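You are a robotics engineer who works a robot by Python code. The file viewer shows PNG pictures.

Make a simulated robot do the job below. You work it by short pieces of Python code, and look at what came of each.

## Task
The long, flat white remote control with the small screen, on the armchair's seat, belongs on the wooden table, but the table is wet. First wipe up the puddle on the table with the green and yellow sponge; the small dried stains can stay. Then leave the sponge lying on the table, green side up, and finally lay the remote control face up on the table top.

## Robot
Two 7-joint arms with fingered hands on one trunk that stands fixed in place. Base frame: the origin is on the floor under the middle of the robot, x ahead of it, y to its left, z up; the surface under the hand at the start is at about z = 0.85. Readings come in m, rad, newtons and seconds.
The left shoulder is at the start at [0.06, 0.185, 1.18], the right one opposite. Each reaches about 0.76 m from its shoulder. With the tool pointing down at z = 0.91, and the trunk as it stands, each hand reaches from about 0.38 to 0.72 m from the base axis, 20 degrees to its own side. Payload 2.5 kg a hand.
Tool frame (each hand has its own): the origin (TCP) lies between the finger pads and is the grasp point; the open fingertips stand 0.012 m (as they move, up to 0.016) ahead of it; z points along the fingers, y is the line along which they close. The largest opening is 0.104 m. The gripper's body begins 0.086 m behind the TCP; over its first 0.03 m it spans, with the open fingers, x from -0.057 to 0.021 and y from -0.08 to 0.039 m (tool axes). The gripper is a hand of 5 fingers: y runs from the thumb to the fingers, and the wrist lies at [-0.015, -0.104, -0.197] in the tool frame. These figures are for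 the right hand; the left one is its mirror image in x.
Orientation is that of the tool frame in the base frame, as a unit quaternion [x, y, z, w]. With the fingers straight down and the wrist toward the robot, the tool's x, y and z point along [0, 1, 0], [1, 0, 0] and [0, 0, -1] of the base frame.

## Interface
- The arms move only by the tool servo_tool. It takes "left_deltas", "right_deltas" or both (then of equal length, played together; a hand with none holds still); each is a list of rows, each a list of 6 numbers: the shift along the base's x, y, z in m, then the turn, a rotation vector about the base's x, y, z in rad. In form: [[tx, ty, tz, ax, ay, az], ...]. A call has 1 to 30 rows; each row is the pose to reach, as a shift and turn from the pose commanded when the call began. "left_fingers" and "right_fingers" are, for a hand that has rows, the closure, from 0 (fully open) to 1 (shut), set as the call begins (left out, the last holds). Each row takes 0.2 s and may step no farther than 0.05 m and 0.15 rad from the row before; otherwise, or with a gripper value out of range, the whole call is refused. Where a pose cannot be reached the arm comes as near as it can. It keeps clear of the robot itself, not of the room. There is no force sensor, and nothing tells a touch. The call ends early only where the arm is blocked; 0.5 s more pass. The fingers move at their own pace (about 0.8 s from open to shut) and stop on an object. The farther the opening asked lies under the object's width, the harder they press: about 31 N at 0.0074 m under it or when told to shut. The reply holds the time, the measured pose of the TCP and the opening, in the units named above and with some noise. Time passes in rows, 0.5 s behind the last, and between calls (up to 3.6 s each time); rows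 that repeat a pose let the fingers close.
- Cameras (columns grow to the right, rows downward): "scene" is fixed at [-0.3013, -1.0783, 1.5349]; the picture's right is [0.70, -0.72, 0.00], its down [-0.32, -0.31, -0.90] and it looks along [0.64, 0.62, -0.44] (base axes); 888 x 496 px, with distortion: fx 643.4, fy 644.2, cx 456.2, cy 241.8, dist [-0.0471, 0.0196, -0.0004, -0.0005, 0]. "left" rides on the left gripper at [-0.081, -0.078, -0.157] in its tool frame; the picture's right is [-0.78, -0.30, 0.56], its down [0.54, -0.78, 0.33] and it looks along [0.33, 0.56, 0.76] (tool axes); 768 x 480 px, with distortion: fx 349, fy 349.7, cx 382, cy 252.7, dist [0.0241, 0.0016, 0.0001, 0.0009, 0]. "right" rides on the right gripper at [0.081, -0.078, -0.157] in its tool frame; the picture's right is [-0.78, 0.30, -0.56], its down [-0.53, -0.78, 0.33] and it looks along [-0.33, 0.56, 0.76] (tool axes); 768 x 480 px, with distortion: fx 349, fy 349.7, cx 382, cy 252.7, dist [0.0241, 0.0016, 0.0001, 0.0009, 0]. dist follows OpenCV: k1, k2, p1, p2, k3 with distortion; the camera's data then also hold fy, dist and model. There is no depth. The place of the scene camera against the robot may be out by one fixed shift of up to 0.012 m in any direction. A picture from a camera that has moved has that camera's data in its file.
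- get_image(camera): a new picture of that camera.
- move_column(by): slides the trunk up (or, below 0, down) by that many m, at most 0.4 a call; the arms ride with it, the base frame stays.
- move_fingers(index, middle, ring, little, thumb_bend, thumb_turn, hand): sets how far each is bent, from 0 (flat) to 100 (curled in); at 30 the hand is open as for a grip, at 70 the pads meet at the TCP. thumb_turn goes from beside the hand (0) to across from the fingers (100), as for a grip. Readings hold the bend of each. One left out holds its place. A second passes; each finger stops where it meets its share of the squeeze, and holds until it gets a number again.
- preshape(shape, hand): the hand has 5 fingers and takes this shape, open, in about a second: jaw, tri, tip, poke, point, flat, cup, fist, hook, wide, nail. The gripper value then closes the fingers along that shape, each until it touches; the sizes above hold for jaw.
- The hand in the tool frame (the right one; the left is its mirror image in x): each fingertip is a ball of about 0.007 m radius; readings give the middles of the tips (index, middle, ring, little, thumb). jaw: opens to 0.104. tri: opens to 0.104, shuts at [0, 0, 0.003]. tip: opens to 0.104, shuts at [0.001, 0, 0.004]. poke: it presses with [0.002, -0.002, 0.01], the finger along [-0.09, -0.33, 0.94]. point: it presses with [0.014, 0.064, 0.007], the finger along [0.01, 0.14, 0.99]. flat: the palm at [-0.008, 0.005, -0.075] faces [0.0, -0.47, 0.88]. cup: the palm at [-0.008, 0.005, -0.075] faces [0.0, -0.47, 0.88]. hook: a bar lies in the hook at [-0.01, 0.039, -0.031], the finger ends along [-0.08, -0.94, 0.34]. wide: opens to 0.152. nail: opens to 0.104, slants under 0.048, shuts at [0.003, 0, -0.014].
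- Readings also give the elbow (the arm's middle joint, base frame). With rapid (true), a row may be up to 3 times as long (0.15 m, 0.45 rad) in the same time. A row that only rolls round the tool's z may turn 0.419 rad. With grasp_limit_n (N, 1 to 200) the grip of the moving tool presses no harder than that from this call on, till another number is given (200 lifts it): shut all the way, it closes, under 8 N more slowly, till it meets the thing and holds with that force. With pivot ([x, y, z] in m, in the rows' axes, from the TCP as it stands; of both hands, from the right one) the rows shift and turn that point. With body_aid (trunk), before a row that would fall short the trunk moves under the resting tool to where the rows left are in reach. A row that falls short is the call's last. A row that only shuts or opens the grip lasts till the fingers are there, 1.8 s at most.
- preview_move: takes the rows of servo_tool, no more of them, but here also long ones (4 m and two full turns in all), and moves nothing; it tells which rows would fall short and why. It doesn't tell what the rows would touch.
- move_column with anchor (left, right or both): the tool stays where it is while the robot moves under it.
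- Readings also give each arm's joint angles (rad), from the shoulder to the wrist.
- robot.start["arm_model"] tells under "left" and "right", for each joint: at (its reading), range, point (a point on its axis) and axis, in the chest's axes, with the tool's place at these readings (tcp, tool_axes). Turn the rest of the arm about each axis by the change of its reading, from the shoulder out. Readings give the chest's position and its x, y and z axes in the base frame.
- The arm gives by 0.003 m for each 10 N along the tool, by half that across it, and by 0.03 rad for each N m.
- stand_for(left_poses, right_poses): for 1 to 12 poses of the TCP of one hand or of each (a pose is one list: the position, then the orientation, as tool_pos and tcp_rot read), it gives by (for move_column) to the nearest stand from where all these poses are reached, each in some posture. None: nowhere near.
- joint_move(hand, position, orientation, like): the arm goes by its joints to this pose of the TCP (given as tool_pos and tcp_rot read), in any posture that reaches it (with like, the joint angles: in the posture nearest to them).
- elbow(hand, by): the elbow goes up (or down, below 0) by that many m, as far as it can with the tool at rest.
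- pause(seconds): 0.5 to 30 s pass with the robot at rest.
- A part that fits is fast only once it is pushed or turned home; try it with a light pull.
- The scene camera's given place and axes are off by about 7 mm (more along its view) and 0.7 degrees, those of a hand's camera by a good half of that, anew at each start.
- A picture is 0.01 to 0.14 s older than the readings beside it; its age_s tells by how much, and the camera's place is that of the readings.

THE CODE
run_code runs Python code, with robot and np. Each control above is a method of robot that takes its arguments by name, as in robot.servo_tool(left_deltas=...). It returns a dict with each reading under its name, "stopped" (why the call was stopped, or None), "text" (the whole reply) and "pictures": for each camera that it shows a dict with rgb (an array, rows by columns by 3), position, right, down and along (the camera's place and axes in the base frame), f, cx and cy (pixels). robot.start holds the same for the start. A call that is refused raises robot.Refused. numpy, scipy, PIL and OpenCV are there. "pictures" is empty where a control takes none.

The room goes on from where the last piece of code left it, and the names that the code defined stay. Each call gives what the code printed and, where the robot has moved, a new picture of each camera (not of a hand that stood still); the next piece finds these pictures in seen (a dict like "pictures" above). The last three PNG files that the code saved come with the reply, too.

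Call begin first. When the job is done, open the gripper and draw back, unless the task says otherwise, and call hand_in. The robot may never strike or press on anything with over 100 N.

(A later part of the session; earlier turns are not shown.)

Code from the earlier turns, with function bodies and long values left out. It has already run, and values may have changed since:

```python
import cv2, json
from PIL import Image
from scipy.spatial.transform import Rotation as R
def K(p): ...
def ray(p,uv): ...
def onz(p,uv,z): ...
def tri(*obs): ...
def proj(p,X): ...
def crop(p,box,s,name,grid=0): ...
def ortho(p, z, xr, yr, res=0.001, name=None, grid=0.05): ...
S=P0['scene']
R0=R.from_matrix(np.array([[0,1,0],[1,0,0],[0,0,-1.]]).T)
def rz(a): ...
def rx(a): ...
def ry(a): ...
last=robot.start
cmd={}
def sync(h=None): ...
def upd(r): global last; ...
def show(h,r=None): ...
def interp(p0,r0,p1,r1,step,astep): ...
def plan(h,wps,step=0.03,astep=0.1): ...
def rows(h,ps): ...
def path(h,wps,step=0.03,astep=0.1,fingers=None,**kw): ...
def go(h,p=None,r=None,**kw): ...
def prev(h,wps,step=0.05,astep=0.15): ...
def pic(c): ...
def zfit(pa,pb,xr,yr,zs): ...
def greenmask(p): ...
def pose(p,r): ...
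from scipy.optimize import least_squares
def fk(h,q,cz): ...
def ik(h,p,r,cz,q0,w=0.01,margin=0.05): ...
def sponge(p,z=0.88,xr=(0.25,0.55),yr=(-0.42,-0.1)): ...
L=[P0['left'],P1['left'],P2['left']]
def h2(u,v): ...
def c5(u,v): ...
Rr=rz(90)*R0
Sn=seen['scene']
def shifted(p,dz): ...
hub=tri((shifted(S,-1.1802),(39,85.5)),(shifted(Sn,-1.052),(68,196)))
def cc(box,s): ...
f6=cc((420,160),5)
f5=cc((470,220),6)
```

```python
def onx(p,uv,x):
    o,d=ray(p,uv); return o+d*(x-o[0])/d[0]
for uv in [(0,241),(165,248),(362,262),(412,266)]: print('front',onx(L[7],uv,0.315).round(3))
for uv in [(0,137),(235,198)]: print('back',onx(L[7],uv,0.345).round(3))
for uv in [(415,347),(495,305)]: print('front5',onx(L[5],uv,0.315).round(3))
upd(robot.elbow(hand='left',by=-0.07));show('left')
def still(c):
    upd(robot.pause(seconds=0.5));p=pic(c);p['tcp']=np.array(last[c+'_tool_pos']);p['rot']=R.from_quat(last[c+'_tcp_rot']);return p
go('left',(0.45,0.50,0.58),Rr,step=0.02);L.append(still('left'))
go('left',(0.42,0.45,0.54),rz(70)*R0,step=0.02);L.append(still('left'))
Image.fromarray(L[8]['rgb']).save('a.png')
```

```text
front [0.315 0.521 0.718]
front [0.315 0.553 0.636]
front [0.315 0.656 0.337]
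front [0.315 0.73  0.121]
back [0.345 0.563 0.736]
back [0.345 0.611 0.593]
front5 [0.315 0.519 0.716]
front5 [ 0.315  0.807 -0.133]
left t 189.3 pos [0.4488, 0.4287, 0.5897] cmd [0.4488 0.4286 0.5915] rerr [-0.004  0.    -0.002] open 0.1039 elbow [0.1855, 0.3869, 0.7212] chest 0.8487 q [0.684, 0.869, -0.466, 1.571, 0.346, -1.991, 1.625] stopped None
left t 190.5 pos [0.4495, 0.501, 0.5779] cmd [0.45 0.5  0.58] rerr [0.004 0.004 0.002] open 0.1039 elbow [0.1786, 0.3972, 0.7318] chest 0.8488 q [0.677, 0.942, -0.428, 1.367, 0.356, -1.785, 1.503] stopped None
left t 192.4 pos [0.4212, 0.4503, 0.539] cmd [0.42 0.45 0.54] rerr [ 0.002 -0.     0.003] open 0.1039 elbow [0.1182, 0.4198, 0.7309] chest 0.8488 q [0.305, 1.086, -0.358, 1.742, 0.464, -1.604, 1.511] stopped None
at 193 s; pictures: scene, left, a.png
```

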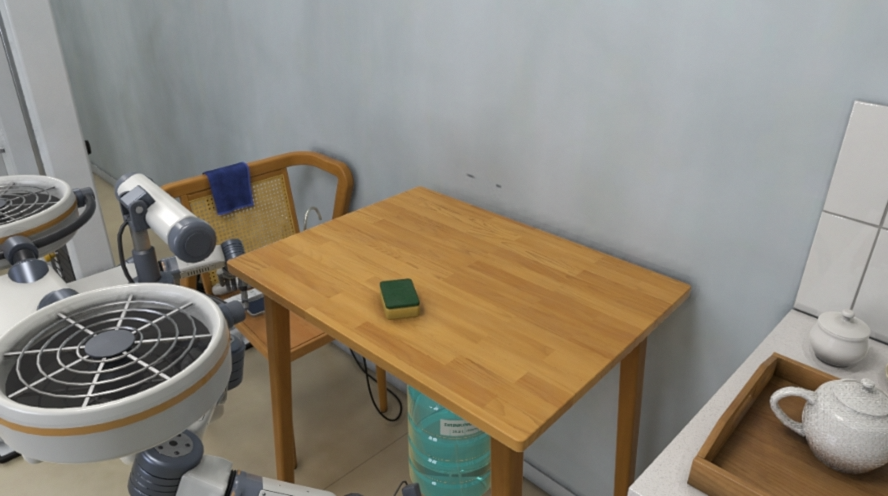

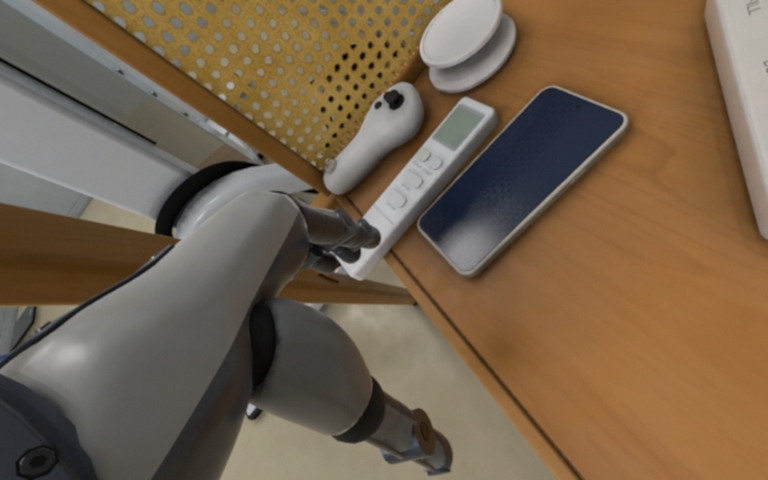

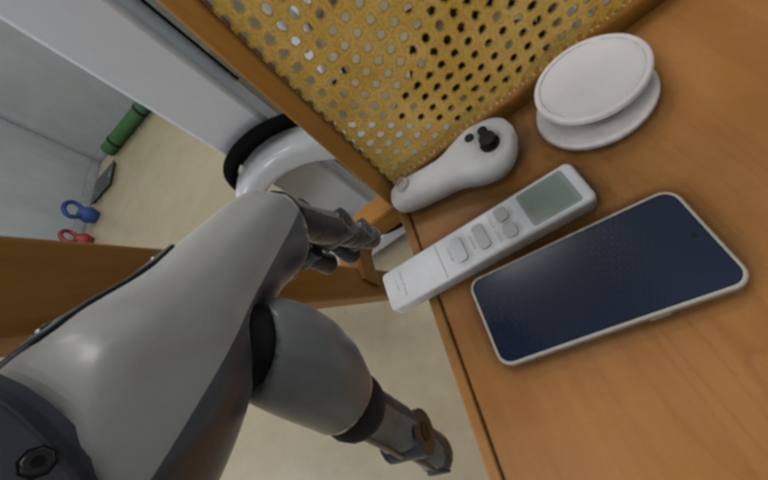

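```python
def patch(p,X,half,res):
    a=ortho(p,X[2],(X[0]-half,X[0]+half+res*0.5),(X[1]-half,X[1]+half+res*0.5),res=res,grid=0)
    return cv2.cvtColor(a,cv2.COLOR_RGB2GRAY).astype('f4')
def match(pref,p,X,half=0.015,srch=0.02,res=0.0005):
    t=patch(pref,X,half,res);s=patch(p,X,half+srch,res)
    # equalise blur
    dr=np.linalg.norm(X-pref['position'])/349*1.3;dp=np.linalg.norm(X-p['position'])/349*1.3
    if dp>dr*1.05: t=cv2.GaussianBlur(t,(0,0),np.sqrt(dp**2-dr**2)/res*0.8)
    m=cv2.matchTemplate(s,t,cv2.TM_CCOEFF_NORMED);_,v,_,(c,r)=cv2.minMaxLoc(m)
    if not(0<c<m.shape[1]-1 and 0<r<m.shape[0]-1): return None,0
    sub=lambda a,b,d:0.5*(a-d)/(a-2*b+d+1e-12)
    cc_=c+sub(*m[r,c-1:c+2]);rr=r+sub(*m[r-1:r+2,c])
    n=(m.shape[0]-1)/2
    Y=X+np.array([-(rr-n)*res,-(cc_-n)*res,0])
    return proj(p,Y)[0],v
ref=L[8]
feats={'scrTL':((561,170),.435,.008),'scrTR':((583,197),.435,.008),'scrBR':((535,226),.435,.008),'scrBL':((515,197),.435,.008),'scrC':((548,198),.435,.022),
 'btns':((482,236),.436,.018),'stick':((487,138),.46,.012),'b1':((469,138),.455,.007),'phTL':((670,196),.425,.012),'phTR':((744,277),.425,.012),'phBR':((506,361),.425,.012),'phBL':((475,286),.425,.012),'remBL':((387,277),.435,.008),'jar':((594,78),.46,.04)}
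obs=[];X0={}
for n,(uv,z,half) in feats.items():
    X=onz(ref,uv,z);X0[n]=X;line=n+': '
    for i,p in enumerate(L):
        if i==0: continue
        if i==8: obs.append((n,i,np.array(uv,float)));continue
        q,v=match(ref,p,X,half=half,srch=0.014)
        line+=' %d:%.2f'%(i,v)
        if v>0.85: obs.append((n,i,q))
    print(line)
# extra features seen from afar
for n,uv,z,half,ri in [('tapb1',(715.5,308.5),.455,.012,5),('tapb2',(708,338),.455,.012,5)]:
    X=onz(L[ri],uv,z);X0[n]=X;line=n
    for i,p in enumerate(L[:7]):
        if i==ri: obs.append((n,i,np.array(uv,float)));continue
        q,v=match(L[ri],p,X,half=half,srch=0.02);line+=' %d:%.2f'%(i,v)
        if v>0.85: obs.append((n,i,q))
    print(line)
def corr(p,c):
    B=np.array([p['right'],p['down'],p['along']]).T
    U,_,Vt=np.linalg.svd(B);B=U@Vt
    B2=B@R.from_rotvec(c[3:6]).as_matrix()
    q=dict(p);q['position']=np.array(p['position'])+B@c[:3];q['right'],q['down'],q['along']=B2.T
    return q
def ba(obs,X0,L):
    names=[n for n in X0 if sum(o[0]==n for o in obs)>=3];ob=[o for o in obs if o[0] in names];nv=len(L)
    def f(x):
        cams=[corr(L[i],x[:6]+x[6+6*i:12+6*i]) for i in range(nv)];Xs=x[6+6*nv:].reshape(-1,3)
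        r=[(proj(cams[i],Xs[names.index(n)])[0]-uv)/0.5 for n,i,uv in ob]
        return np.r_[np.concatenate(r),x[:3]/0.003,x[3:6]/0.006,(x[6:6+6*nv].reshape(nv,6)/np.array([.0007]*3+[.0015]*3)).ravel()]
    x0=np.r_[np.zeros(6+6*nv),np.concatenate([X0[n] for n in names])]
    s=least_squares(f,x0,loss='soft_l1',x_scale=1e-3)
    C=np.linalg.inv(s.jac.T@s.jac);sd=np.sqrt(np.diag(C))
    print('cam',s.x[:6].round(4),sd[:6].round(4),'rms px',np.sqrt(np.mean(s.fun[:2*len(ob)]**2))*0.5)
    Xs=s.x[6+6*nv:].reshape(-1,3);sx=sd[6+6*nv:].reshape(-1,3)
    for n,X,e in zip(names,Xs,sx): print(n,X.round(4),e.round(4))
    return s.x[:6],[corr(L[i],s.x[:6]+s.x[6+6*i:12+6*i]) for i in range(nv)],dict(zip(names,Xs))
cL,LC,XS=ba(obs,X0,L)
```

```text
scrTL:  1:0.97 2:0.96 3:0.97 4:0.97 5:0.97 6:0.99 7:0.99 9:0.98
scrTR:  1:0.92 2:0.91 3:0.92 4:0.91 5:0.94 6:0.95 7:0.99 9:0.98
scrBR:  1:0.99 2:0.99 3:0.99 4:0.99 5:0.98 6:0.99 7:0.99 9:0.98
scrBL:  1:0.99 2:0.98 3:0.99 4:0.99 5:0.98 6:0.99 7:0.99 9:0.99
scrC:  1:0.73 2:0.72 3:0.75 4:0.74 5:0.80 6:0.82 7:0.96 9:0.94
btns:  1:0.58 2:0.61 3:0.74 4:0.35 5:0.72 6:0.80 7:0.76 9:0.67
stick:  1:0.92 2:0.93 3:0.93 4:0.95 5:0.95 6:0.98 7:0.99 9:0.91
b1:  1:0.96 2:0.95 3:0.96 4:0.95 5:0.97 6:0.98 7:0.99 9:0.98
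phTL:  1:0.99 2:0.98 3:0.98 4:0.98 5:0.94 6:0.93 7:0.99 9:0.97
phTR:  1:0.85 2:0.84 3:0.86 4:0.83 5:0.70 6:0.00 7:0.56 9:0.61
phBR:  1:0.91 2:0.00 3:0.91 4:0.00 5:0.95 6:0.98 7:0.95 9:0.67
phBL:  1:0.91 2:0.92 3:0.91 4:0.87 5:0.92 6:0.96 7:0.88 9:0.84
remBL:  1:0.94 2:0.96 3:0.78 4:0.93 5:0.92 6:0.97 7:0.00 9:0.61
jar:  1:0.97 2:0.97 3:0.97 4:0.98 5:0.95 6:0.96 7:0.98 9:0.71
tapb1 0:0.99 1:0.98 2:0.99 3:0.99 4:0.98 6:0.47
tapb2 0:0.99 1:0.99 2:0.98 3:0.98 4:0.93 6:0.96
cam [-0.0036 -0.0026  0.0058  0.0001  0.0011  0.003 ] [0.0041 0.0027 0.0056 0.0031 0.0024 0.0038] rms px 0.2787474001738179
scrTL [0.5824 0.6029 0.4488] [0.0015 0.0017 0.0072]
scrTR [0.5812 0.5707 0.4487] [0.0014 0.0016 0.0072]
scrBR [0.5408 0.5697 0.4497] [0.0014 0.0015 0.0072]
scrBL [0.542  0.6044 0.4499] [0.0014 0.0015 0.0072]
scrC [0.5619 0.5851 0.4507] [0.0015 0.0019 0.0073]
stick [0.551  0.6597 0.4729] [0.0016 0.0016 0.0072]
b1 [0.5386 0.6739 0.4716] [0.0016 0.0016 0.0072]
phTL [0.6234 0.5396 0.4421] [0.0015 0.0017 0.0072]
phBR [0.466  0.4869 0.4434] [0.0011 0.0012 0.0073]
phBL [0.4722 0.5538 0.4424] [0.0012 0.0013 0.0072]
remBL [0.3959 0.6094 0.4458] [0.0014 0.0015 0.0072]
jar [0.6392 0.6446 0.4708] [0.0018 0.0019 0.0072]
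tapb1 [0.695  0.4381 0.4663] [0.0017 0.002  0.0078]
tapb2 [0.6598 0.4059 0.4668] [0.0016 0.0018 0.0078]
at 193 s; pictures: none, as the robot has not moved
```

```python
def tips(h): return np.array(last[h+'_tool_pos'])+R.from_quat(last[h+'_tcp_rot']).apply(last[h+'_fingertips'])
def overlay(p,T,box,s,name,col=(0,255,0),extra=None):
    x0,y0,x1,y1=box
    a=np.array(Image.fromarray(p['rgb'][y0:y1,x0:x1]).resize(((x1-x0)*s,(y1-y0)*s),Image.BICUBIC))
    for cam,cl in [(p,col)]+([extra] if extra else []):
        for X in T:
            uv=proj(cam,X)[0];d=X-cam['position'];d/=np.linalg.norm(d)
            e1=np.cross(d,[0,0,1]);e1/=np.linalg.norm(e1);e2=np.cross(d,e1)
            pts=proj(cam,[X+0.007*(np.cos(t)*e1+np.sin(t)*e2) for t in np.linspace(0,6.283,30)])
            cv2.polylines(a,[np.round((pts-[x0,y0]+.5)*s).astype('i4')],True,cl,1)
    Image.fromarray(a).save(name)
overlay(L[9],tips('left'),(290,190,470,480),4,'a.png',extra=(corr(L[9],cL),(255,0,0)))
views=[((0.47,0.47,0.53),rx(15)*rz(95)*R0),((0.47,0.45,0.55),ry(-18)*rz(90)*R0),((0.46,0.44,0.53),rz(110)*R0)]
q=np.array(last['left_joint angles'])
def segdist(a,b,c,d,n=30):
    A=a+np.linspace(0,1,n)[:,None]*(b-a);B=c+np.linspace(0,1,n*2)[:,None]*(d-c)
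    return np.linalg.norm(A[:,None]-B[None],axis=2).min()
post=(np.array([0.33,0.542,0.715]),np.array([0.33,0.68,0.33]));arm_=(np.array([0.33,0.542,0.715]),np.array([0.35,0.8,0.75]))
def clear(q,cz):
    p,r,pts=fk('left',q,cz)
    return 'forearm-post %.3f hand-post %.3f elbow'%(min(segdist(pts[3],pts[5],*post),segdist(pts[3],pts[5],*arm_)),segdist(pts[5],p,*post)),pts[3].round(3)
for p,r in views:
    s,e1,e2=ik('left',np.array(p),r,0.849,q);print(s.round(2),round(e1,4),round(e2,3),clear(s,0.849))
prev('left',views)
```

```text
[ 0.69  0.72 -0.62  1.25  0.01 -1.8   1.74] 0.0 0.0 ('forearm-post 0.204 hand-post 0.191 elbow', array([0.206, 0.355, 0.697]))
[ 0.39  0.92 -0.32  1.65  0.28 -1.62  1.86] 0.0 0.0 ('forearm-post 0.180 hand-post 0.190 elbow', array([0.141, 0.396, 0.7  ]))
[ 0.76  0.68 -0.5   1.17  0.21 -1.95  1.85] 0.0 0.0 ('forearm-post 0.199 hand-post 0.205 elbow', array([0.222, 0.347, 0.705]))
every row is in reach
left fingertips at the last pose, as now bent (base frame): [[0.446, 0.497, 0.526], [0.43, 0.492, 0.525], [0.413, 0.487, 0.529], [0.4, 0.479, 0.548], [0.481, 0.385, 0.527]]
at 193 s; pictures: scene, a.png
```

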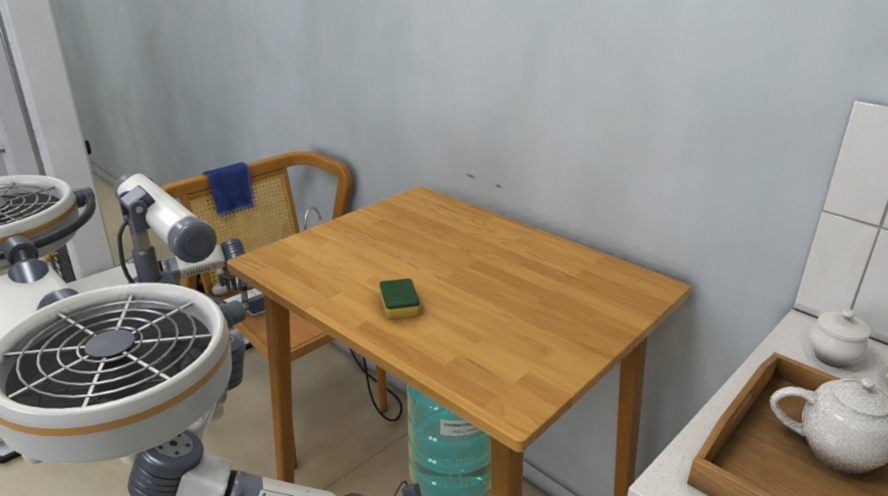

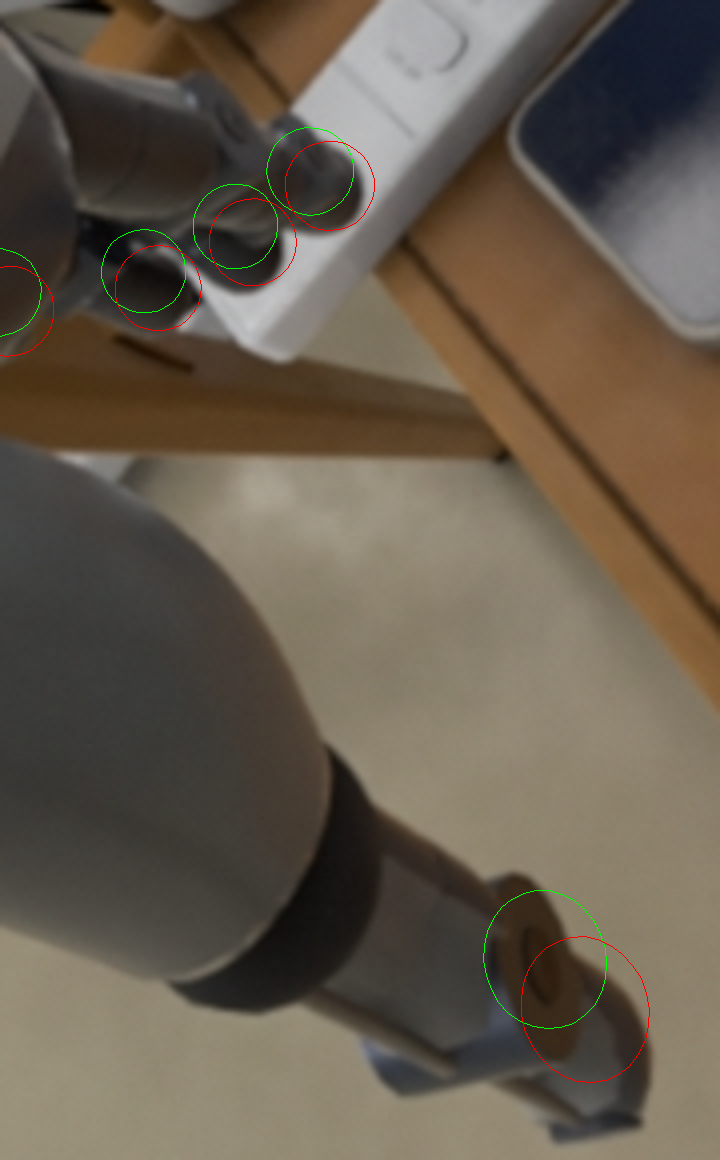

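```python
for p,r in views:
    go('left',p,r,step=0.02,astep=0.08);L.append(still('left'))
go('left',(0.45,0.48,0.53),Rr,step=0.02,astep=0.08);L.append(still('left'))
obs2=[];X1={}
for n,(uv,z,half) in feats.items():
    if n in('scrC','btns','jar','phTR'): continue
    X=onz(ref,uv,XS[n][2]-0.004);X1[n]=X;line=n+': '
    for i,p in enumerate(L):
        if i==0: continue
        if i==8: obs2.append((n,i,np.array(uv,float)));continue
        q,v=match(ref,p,X,half=half,srch=0.014)
        line+=' %d:%.2f'%(i,v)
        if v>0.9: obs2.append((n,i,q))
    print(line)
for n in ['tapb1','tapb2']: X1[n]=X0[n];obs2+=[o for o in obs if o[0]==n]
cL,LC,XS=ba(obs2,X1,L)
overlay(L[-1],tips('left'),(290,190,470,480),4,'a.png',extra=(corr(L[-1],cL),(255,0,0)))
Image.fromarray(np.vstack([np.hstack([L[10]['rgb'],L[11]['rgb']]),np.hstack([L[12]['rgb'],L[13]['rgb']])])).save('b.png')
```

```text
left t 194.8 pos [0.4707, 0.4696, 0.5283] cmd [0.47 0.47 0.53] rerr [ 0.005 -0.001  0.001] open 0.1039 elbow [0.2082, 0.3515, 0.6945] chest 0.8488 q [0.682, 0.709, -0.597, 1.243, -0.017, -1.801, 1.737] stopped None
left t 196.8 pos [0.4706, 0.45, 0.549] cmd [0.47 0.45 0.55] rerr [ 0.008 -0.003  0.003] open 0.1039 elbow [0.1397, 0.3918, 0.7005] chest 0.8492 q [0.382, 0.911, -0.319, 1.646, 0.26, -1.614, 1.861] stopped None
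left t 199.0 pos [0.4611, 0.4401, 0.5283] cmd [0.46 0.44 0.53] rerr [ 0.006 -0.001  0.001] open 0.1039 elbow [0.2205, 0.3428, 0.704] chest 0.8492 q [0.749, 0.658, -0.466, 1.164, 0.162, -1.946, 1.838] stopped None
left t 200.9 pos [0.4502, 0.4798, 0.5277] cmd [0.45 0.48 0.53] rerr [ 0.004 -0.002  0.   ] open 0.1039 elbow [0.1785, 0.3863, 0.7109] chest 0.8487 q [0.592, 0.874, -0.452, 1.353, 0.309, -1.719, 1.593] stopped None
scrTL:  1:0.97 2:0.96 3:0.97 4:0.97 5:0.97 6:0.99 7:0.99 9:0.98 10:0.99 11:0.99 12:0.99 13:0.99
scrTR:  1:0.93 2:0.91 3:0.92 4:0.91 5:0.95 6:0.96 7:0.99 9:0.98 10:0.98 11:0.99 12:0.99 13:0.99
scrBR:  1:0.99 2:0.99 3:0.99 4:0.99 5:0.98 6:0.99 7:0.99 9:0.98 10:0.98 11:0.99 12:0.98 13:0.99
scrBL:  1:0.99 2:0.98 3:0.99 4:0.99 5:0.98 6:0.99 7:1.00 9:0.99 10:0.99 11:0.99 12:1.00 13:1.00
stick:  1:0.93 2:0.93 3:0.94 4:0.95 5:0.96 6:0.98 7:0.99 9:0.92 10:0.93 11:0.98 12:0.95 13:0.98
b1:  1:0.96 2:0.95 3:0.96 4:0.96 5:0.98 6:0.99 7:0.99 9:0.99 10:0.90 11:0.99 12:0.95 13:0.99
phTL:  1:0.99 2:0.98 3:0.97 4:0.98 5:0.94 6:0.92 7:0.99 9:0.96 10:0.98 11:0.97 12:0.98 13:0.99
phBR:  1:0.90 2:0.89 3:0.90 4:0.87 5:0.94 6:0.98 7:0.95 9:0.00 10:0.98 11:0.86 12:0.98 13:0.97
phBL:  1:0.91 2:0.92 3:0.91 4:0.88 5:0.92 6:0.96 7:0.88 9:0.84 10:0.89 11:0.83 12:0.88 13:0.94
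remBL:  1:0.94 2:0.96 3:0.78 4:0.94 5:0.91 6:0.97 7:0.75 9:0.62 10:0.94 11:0.00 12:0.98 13:0.00
cam [-0.0037 -0.0028  0.0048  0.0003  0.0005  0.0028] [0.0018 0.0017 0.0021 0.0027 0.0023 0.0035] rms px 0.28141442316862636
scrTL [0.5826 0.603  0.4495] [0.0013 0.0014 0.0026]
scrTR [0.5813 0.5706 0.4498] [0.0012 0.0013 0.0026]
scrBR [0.5407 0.5695 0.4508] [0.0012 0.0013 0.0026]
scrBL [0.542  0.6045 0.4506] [0.0012 0.0013 0.0026]
stick [0.5511 0.6603 0.4731] [0.0014 0.0014 0.0025]
b1 [0.5386 0.674  0.4726] [0.0014 0.0014 0.0025]
phTL [0.6236 0.5398 0.4428] [0.0013 0.0014 0.0026]
phBR [0.4658 0.4871 0.4433] [0.001  0.001  0.0026]
phBL [0.4722 0.554  0.4431] [0.0011 0.0012 0.0028]
remBL [0.3963 0.6096 0.4482] [0.0012 0.0012 0.0026]
tapb1 [0.695  0.4381 0.4673] [0.0016 0.0017 0.0039]
tapb2 [0.6598 0.4059 0.4679] [0.0015 0.0015 0.0038]
at 201 s; pictures: scene, left, a.png, b.png
```

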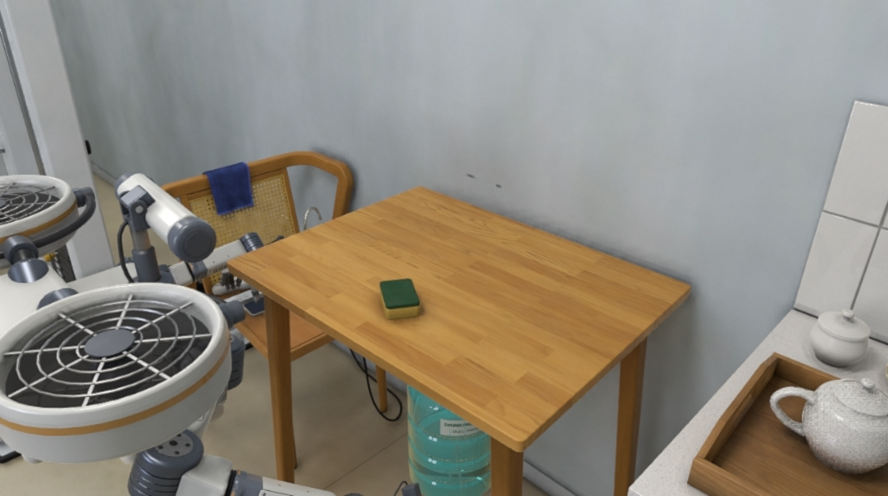

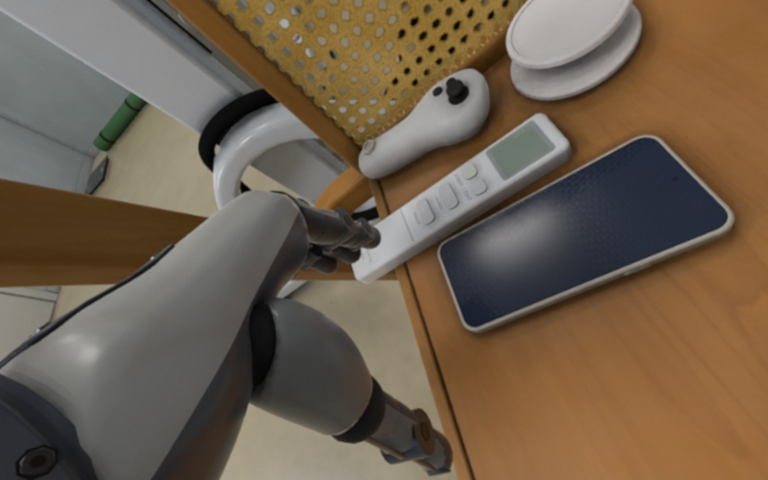

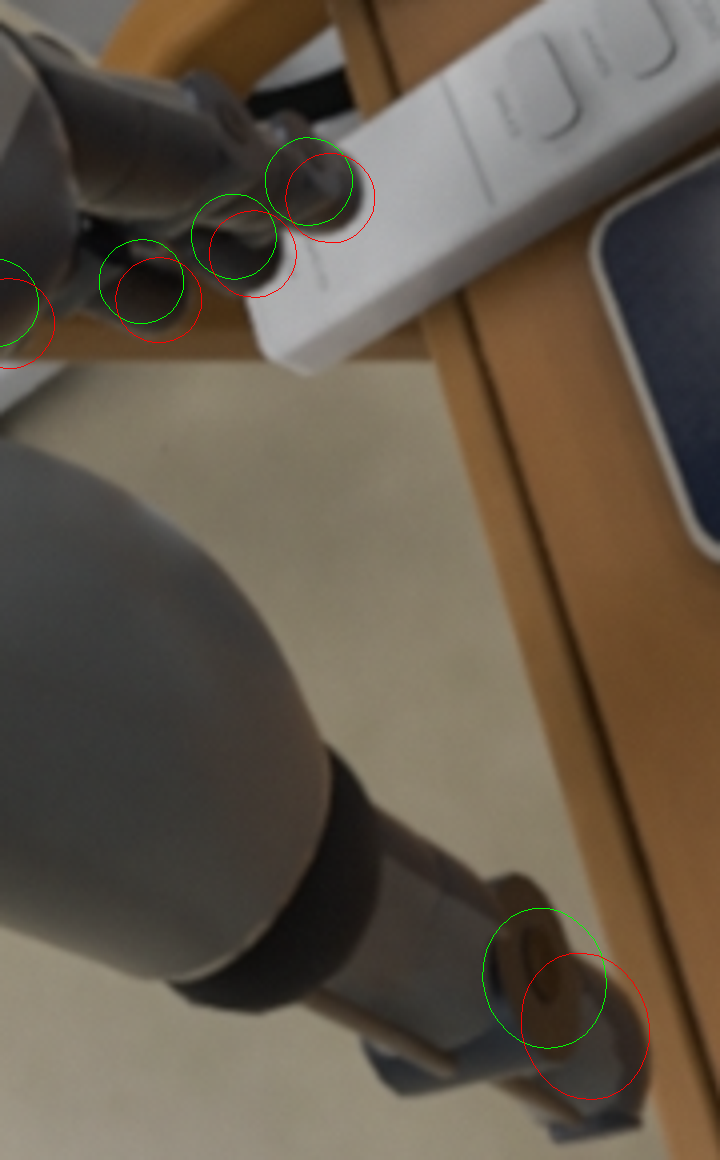

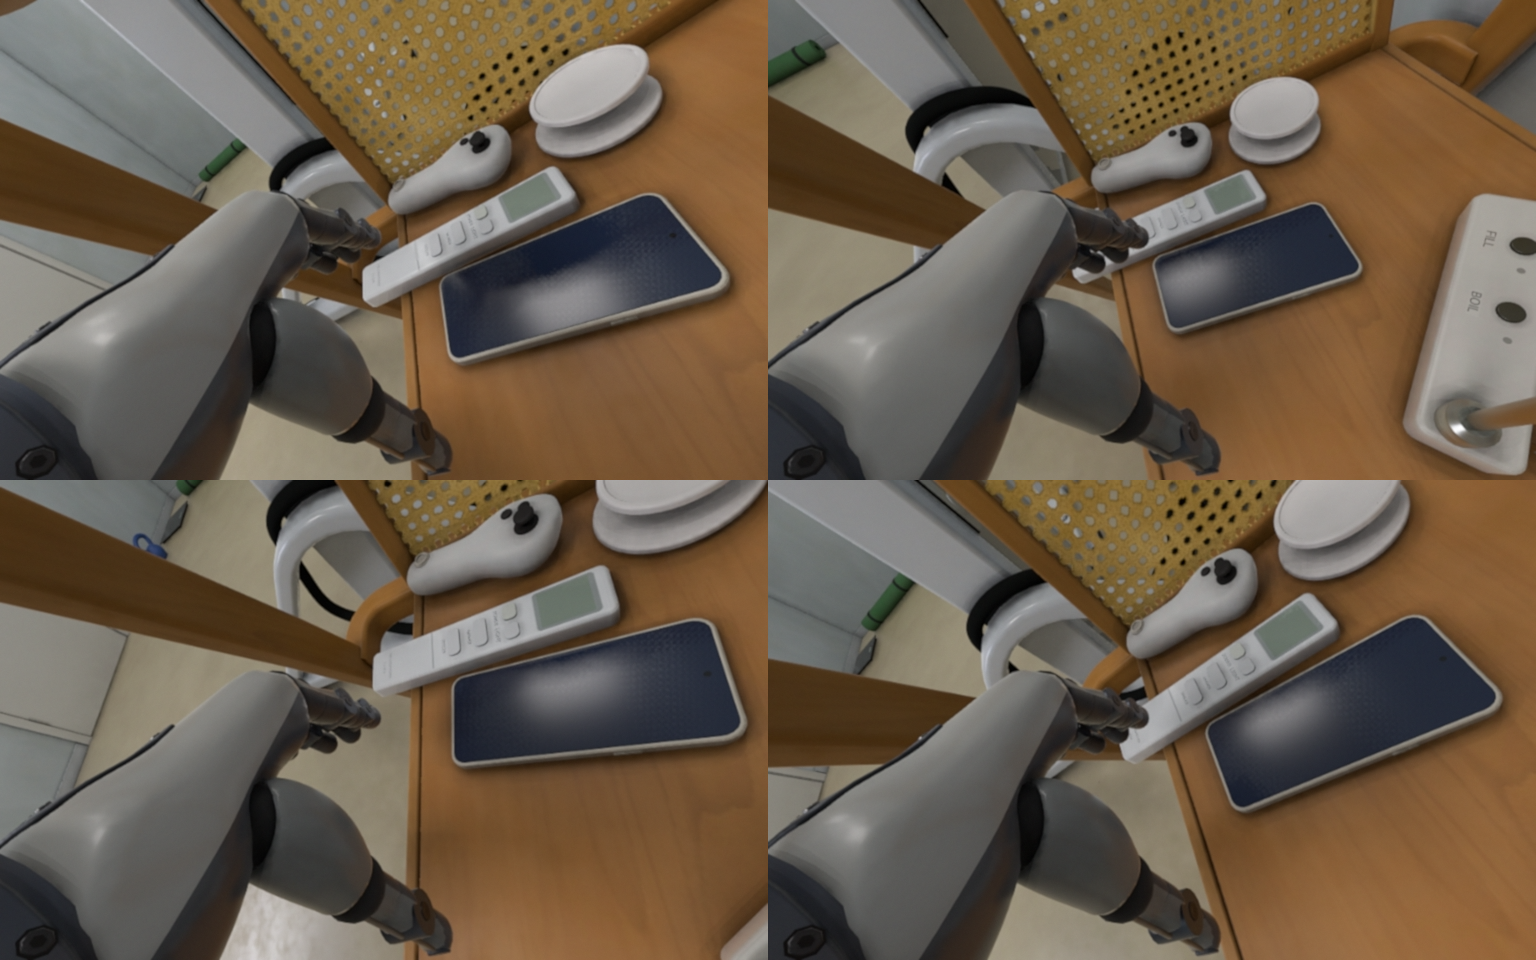

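```python
def zscan(pa,pb,xr,yr,zs,res=0.0005):
    out=[]
    for z in zs:
        a=cv2.cvtColor(ortho(pa,z,xr,yr,res=res,grid=0),cv2.COLOR_RGB2GRAY).astype('f4');b=cv2.cvtColor(ortho(pb,z,xr,yr,res=res,grid=0),cv2.COLOR_RGB2GRAY).astype('f4')
        a=cv2.GaussianBlur(a,(0,0),1.5)-cv2.GaussianBlur(a,(0,0),10);b=cv2.GaussianBlur(b,(0,0),1.5)-cv2.GaussianBlur(b,(0,0),10)
        out.append(np.corrcoef(a.ravel(),b.ravel())[0,1])
    i=int(np.argmax(out));return round(float(zs[i]),4),round(out[i],2)
zs=np.arange(0.42,0.45,0.001)
for i,j in [(9,10),(9,13),(11,10),(7,13),(11,13),(8,11),(9,12)]:
    print(i,j,'wood',zscan(LC[i],LC[j],(0.45,0.54),(0.41,0.465),zs),'groove',zscan(LC[i],LC[j],(0.422,0.45),(0.47,0.54),zs))
ortho(LC[8],0.450,(0.36,0.66),(0.46,0.72),res=0.00025,name='a.png',grid=0.02)
ortho(LC[12],0.434,(0.36,0.66),(0.46,0.72),res=0.00025,name='b.png',grid=0.02);
```

```text
9 10 wood (0.45, np.float64(0.14)) groove (0.431, np.float64(0.98))
9 13 wood (0.432, np.float64(0.62)) groove (0.43, np.float64(0.98))
11 10 wood (0.45, np.float64(0.03)) groove (0.432, np.float64(0.99))
7 13 wood (0.45, np.float64(0.75)) groove (0.432, np.float64(0.99))
11 13 wood (0.45, np.float64(0.24)) groove (0.432, np.float64(0.99))
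8 11 wood (0.445, np.float64(0.15)) groove (0.435, np.float64(0.99))
9 12 wood (0.432, np.float64(0.62)) groove (0.431, np.float64(0.98))
at 201 s; pictures: a.png, b.png
```

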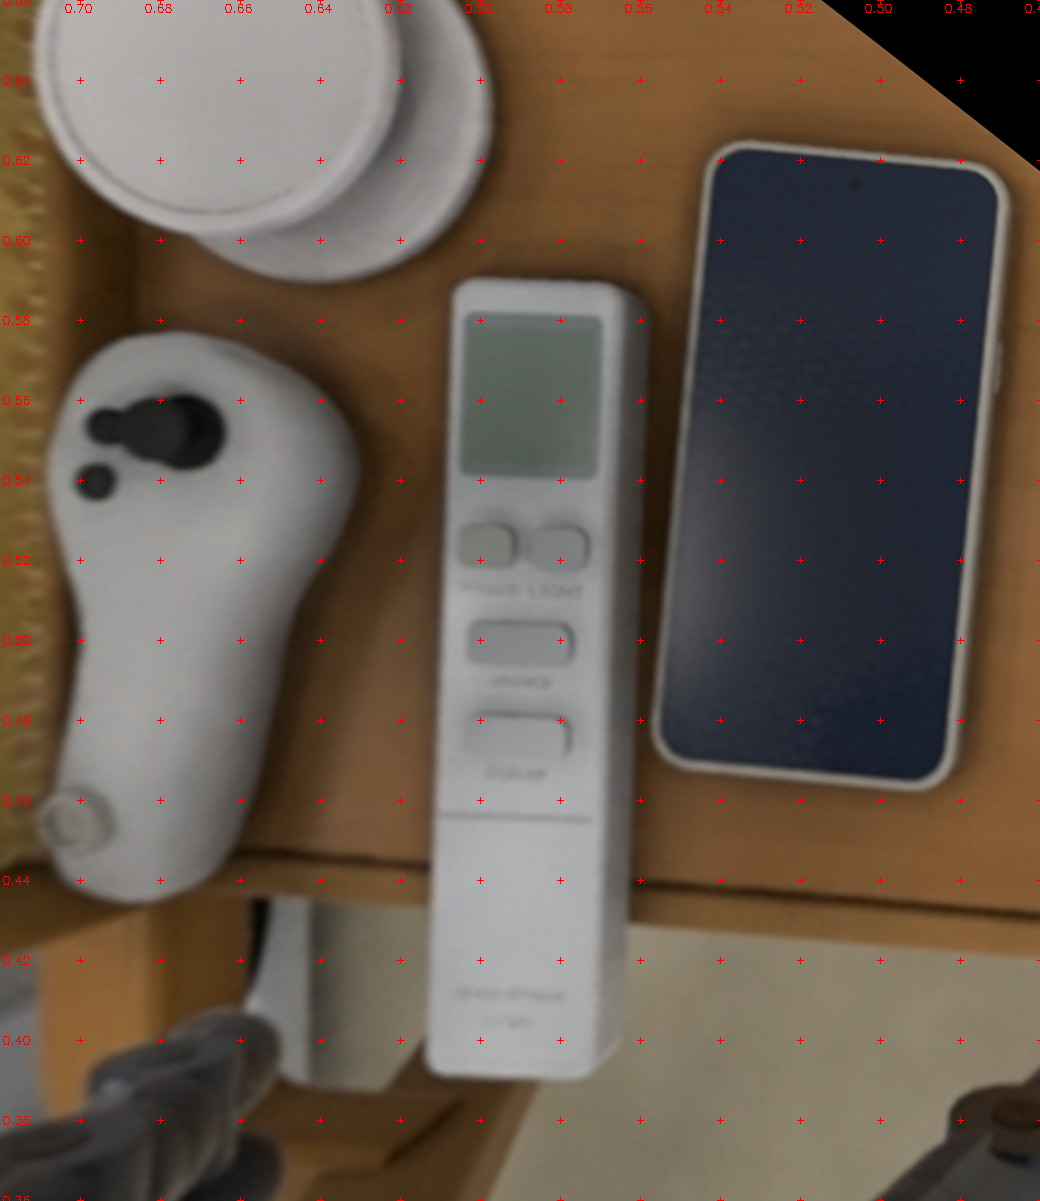

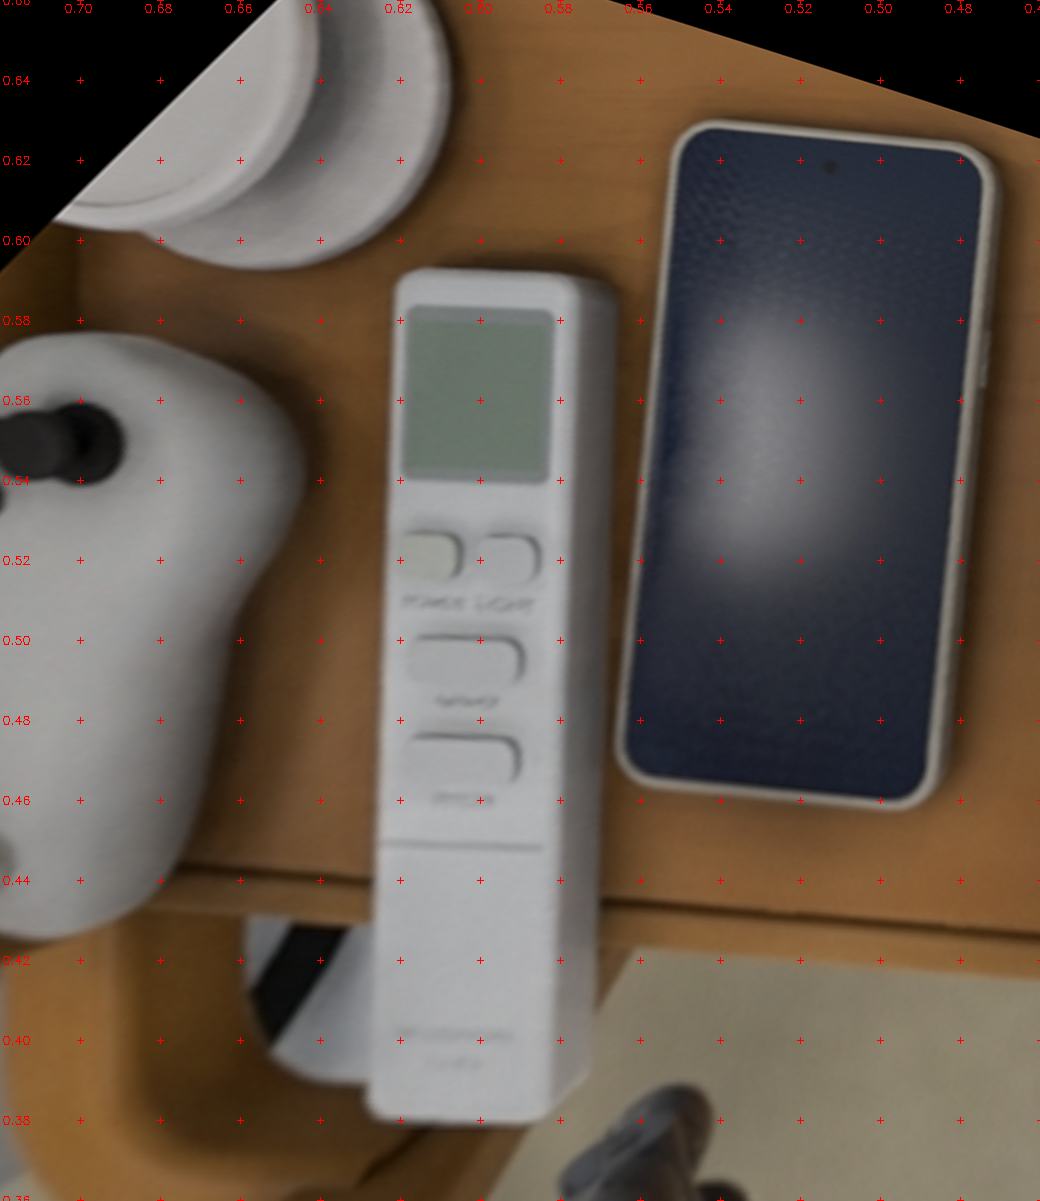

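```python
Rr=rz(87.9)*R0
G=np.array([0.453,0.5905,0.4455])
go('left',(0.453,0.52,0.51),Rr,step=0.02,fingers=0.36)
print(last['left_fingertips'])
keep=cmd['left']
upd(robot.move_column(by=-0.10,anchor='left'));print(last['stopped']);sync();show('left');show('right')
cz=last['chest position'][2];q=np.array(last['left_joint angles']);print(clear(q,cz))
for p in [G+[0,0,0.05],G]:
    s,e1,e2=ik('left',p,Rr,cz,q);print(s.round(2),round(e1,4),round(e2,3),clear(s,cz))
prev('left',[(G+[0,0,0.05],Rr),(G,Rr)],step=0.02)
```

```text
left t 202.4 pos [0.4539, 0.5207, 0.5078] cmd [0.453 0.52  0.51 ] rerr [0.002 0.002 0.003] open 0.0546 elbow [0.1778, 0.3865, 0.7128] chest 0.8487 q [0.604, 0.881, -0.447, 1.173, 0.312, -1.538, 1.496] stopped None
[[-0.0065, 0.0343, 0.0037], [0.012, 0.0392, 0.0039], [0.0269, 0.0408, 0.0], [0.0425, 0.0413, -0.0115], [-0.0012, -0.0276, 0.0029]]
None
left t 204.6 pos [0.4532, 0.5206, 0.5097] cmd [0.4532 0.5206 0.5097] rerr [0. 0. 0.] open 0.0677 elbow [0.1813, 0.4039, 0.6436] chest 0.7491 q [0.752, 0.976, -0.417, 1.328, 0.372, -1.78, 1.395] stopped None
right t 204.6 pos [0.0873, -0.6599, 0.4912] cmd [ 0.0873 -0.6599  0.4912] rerr [0. 0. 0.] open 0.0972 elbow [-0.1141, -0.3882, 0.7862] chest 0.7491 q [1.351, 2.367, -1.787, 1.702, 1.082, -0.764, 1.073] stopped None
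('forearm-post 0.135 hand-post 0.153 elbow', array([0.181, 0.404, 0.646]))
[ 0.84  0.98 -0.43  1.    0.36 -1.54  1.23] 0.0 0.0 ('forearm-post 0.092 hand-post 0.120 elbow', array([0.189, 0.405, 0.658]))
[ 0.77  0.94 -0.44  0.92  0.35 -1.42  1.28] 0.0 0.0 ('forearm-post 0.106 hand-post 0.129 elbow', array([0.189, 0.397, 0.641]))
every row is in reach
left fingertips at the last pose, as now bent (base frame): [[0.461, 0.63, 0.441], [0.444, 0.631, 0.441], [0.428, 0.632, 0.445], [0.412, 0.633, 0.456], [0.452, 0.549, 0.442]]
at 205 s; pictures: scene, right, left
```

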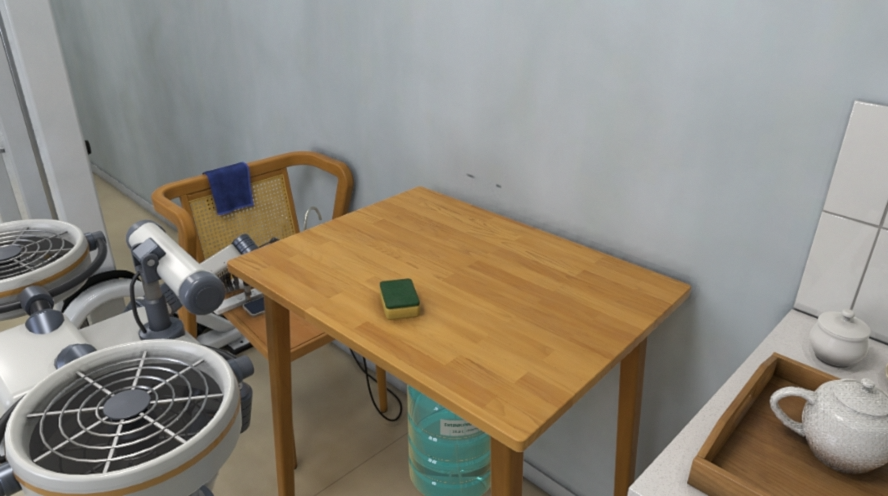

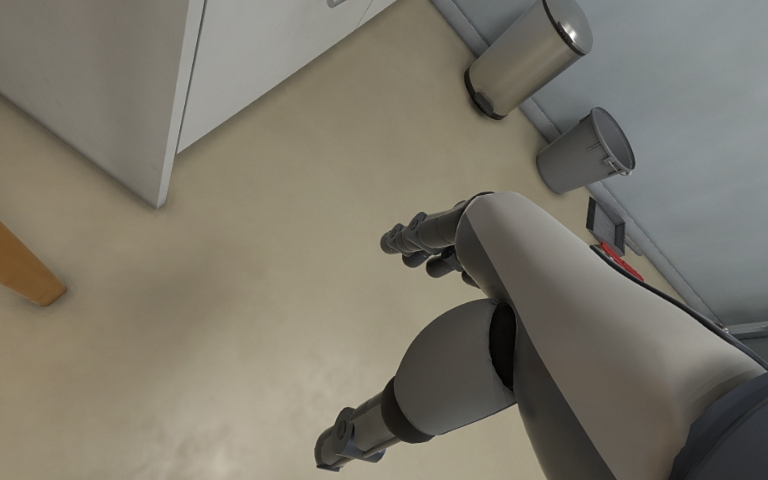

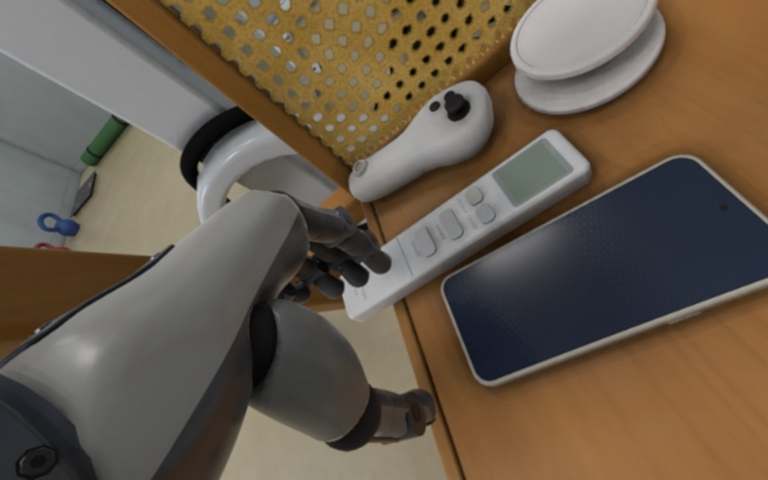

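```python
upd(robot.elbow(hand='left',by=-0.05));show('left');print(clear(last['left_joint angles'],last['chest position'][2]))
go('left',(0.453,0.555,0.495),Rr,step=0.012);print(clear(last['left_joint angles'],last['chest position'][2]))
Pa=still('left');Image.fromarray(Pa['rgb']).save('a.png')
```

```text
left t 205.7 pos [0.4545, 0.5198, 0.508] cmd [0.4532 0.5206 0.5097] rerr [-0.002  0.002  0.   ] open 0.0677 elbow [0.2011, 0.3614, 0.5997] chest 0.7489 q [0.668, 0.719, -0.009, 1.325, -0.03, -1.826, 1.121] stopped None
('forearm-post 0.152 hand-post 0.153 elbow', array([0.202, 0.363, 0.602]))
left t 206.9 pos [0.4528, 0.555, 0.4935] cmd [0.453 0.555 0.495] rerr [0.002 0.002 0.003] open 0.0677 elbow [0.2003, 0.37, 0.61] chest 0.7489 q [0.689, 0.75, 0.005, 1.178, -0.016, -1.693, 1.089] stopped None
('forearm-post 0.129 hand-post 0.138 elbow', array([0.201, 0.369, 0.609]))
at 207 s; pictures: scene, left, a.png
```

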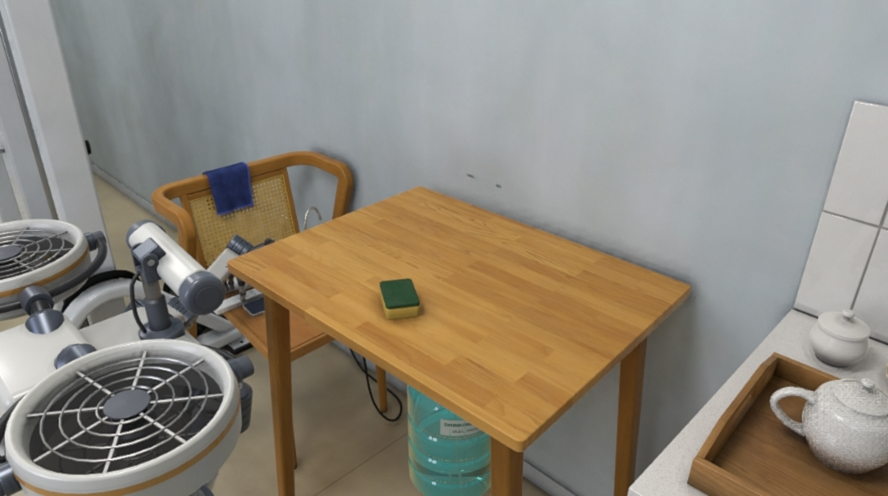

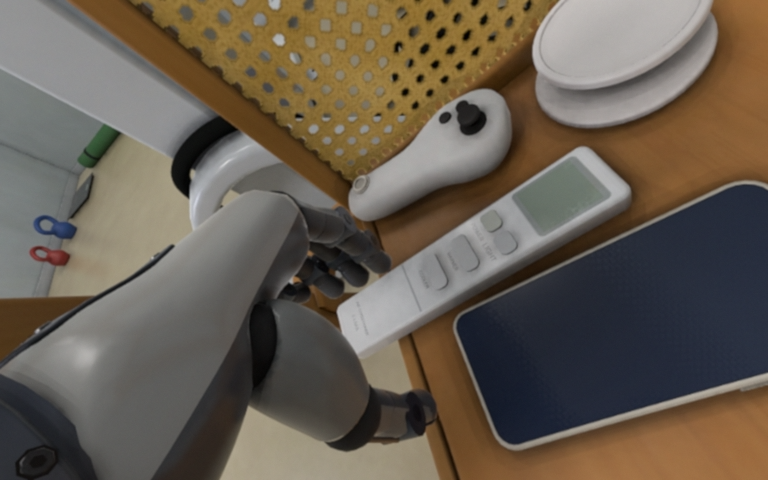

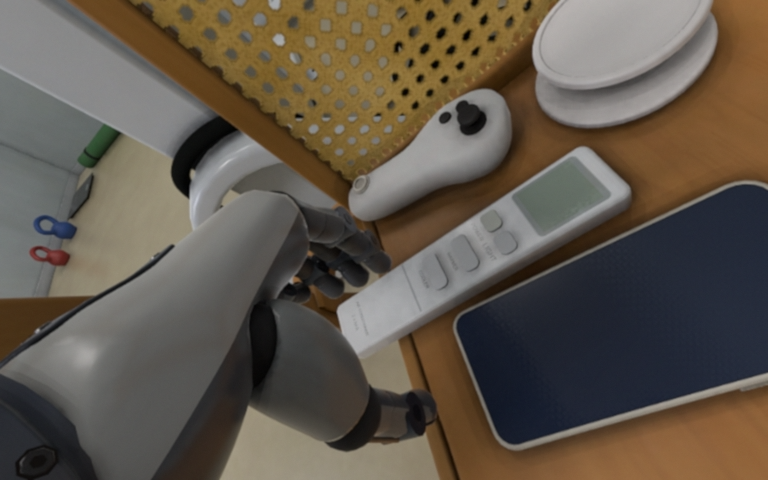

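```python
go('left',G+[0,0,0.035],Rr,step=0.01,fingers=0.41);print(clear(last['left_joint angles'],last['chest position'][2]))
go('left',G+[0,0,0.022],Rr,step=0.005)
Pa=still('left');T=tips('left');print(T.round(4),last['left_opening'])
pc=corr(Pa,cL)
a=ortho(pc,0.450,(0.38,0.62),(0.50,0.70),res=0.00025,grid=0.02)
for X in T: cv2.circle(a,(int((0.70-X[1])/0.00025),int((0.62-X[0])/0.00025)),28,(0,255,0),1)
Image.fromarray(a).save('a.png')
```

```text
left t 208.6 pos [0.453, 0.5897, 0.4804] cmd [0.453  0.5905 0.4805] rerr [0.002 0.002 0.003] open 0.062 elbow [0.2046, 0.3733, 0.6216] chest 0.7489 q [0.745, 0.771, 0.002, 0.99, -0.016, -1.545, 1.049] stopped None
('forearm-post 0.109 hand-post 0.125 elbow', array([0.206, 0.373, 0.62 ]))
left t 209.7 pos [0.452, 0.5917, 0.4676] cmd [0.453  0.5905 0.4675] rerr [0.004 0.002 0.003] open 0.062 elbow [0.2057, 0.3729, 0.6167] chest 0.7489 q [0.73, 0.763, 0.003, 0.963, -0.019, -1.508, 1.063] stopped None
[[0.4589 0.6294 0.4637]
 [0.4413 0.6297 0.464 ]
 [0.4263 0.6306 0.4682]
 [0.4104 0.6328 0.4795]
 [0.4511 0.5531 0.4646]] 0.062
at 210 s; pictures: scene, left, a.png
```

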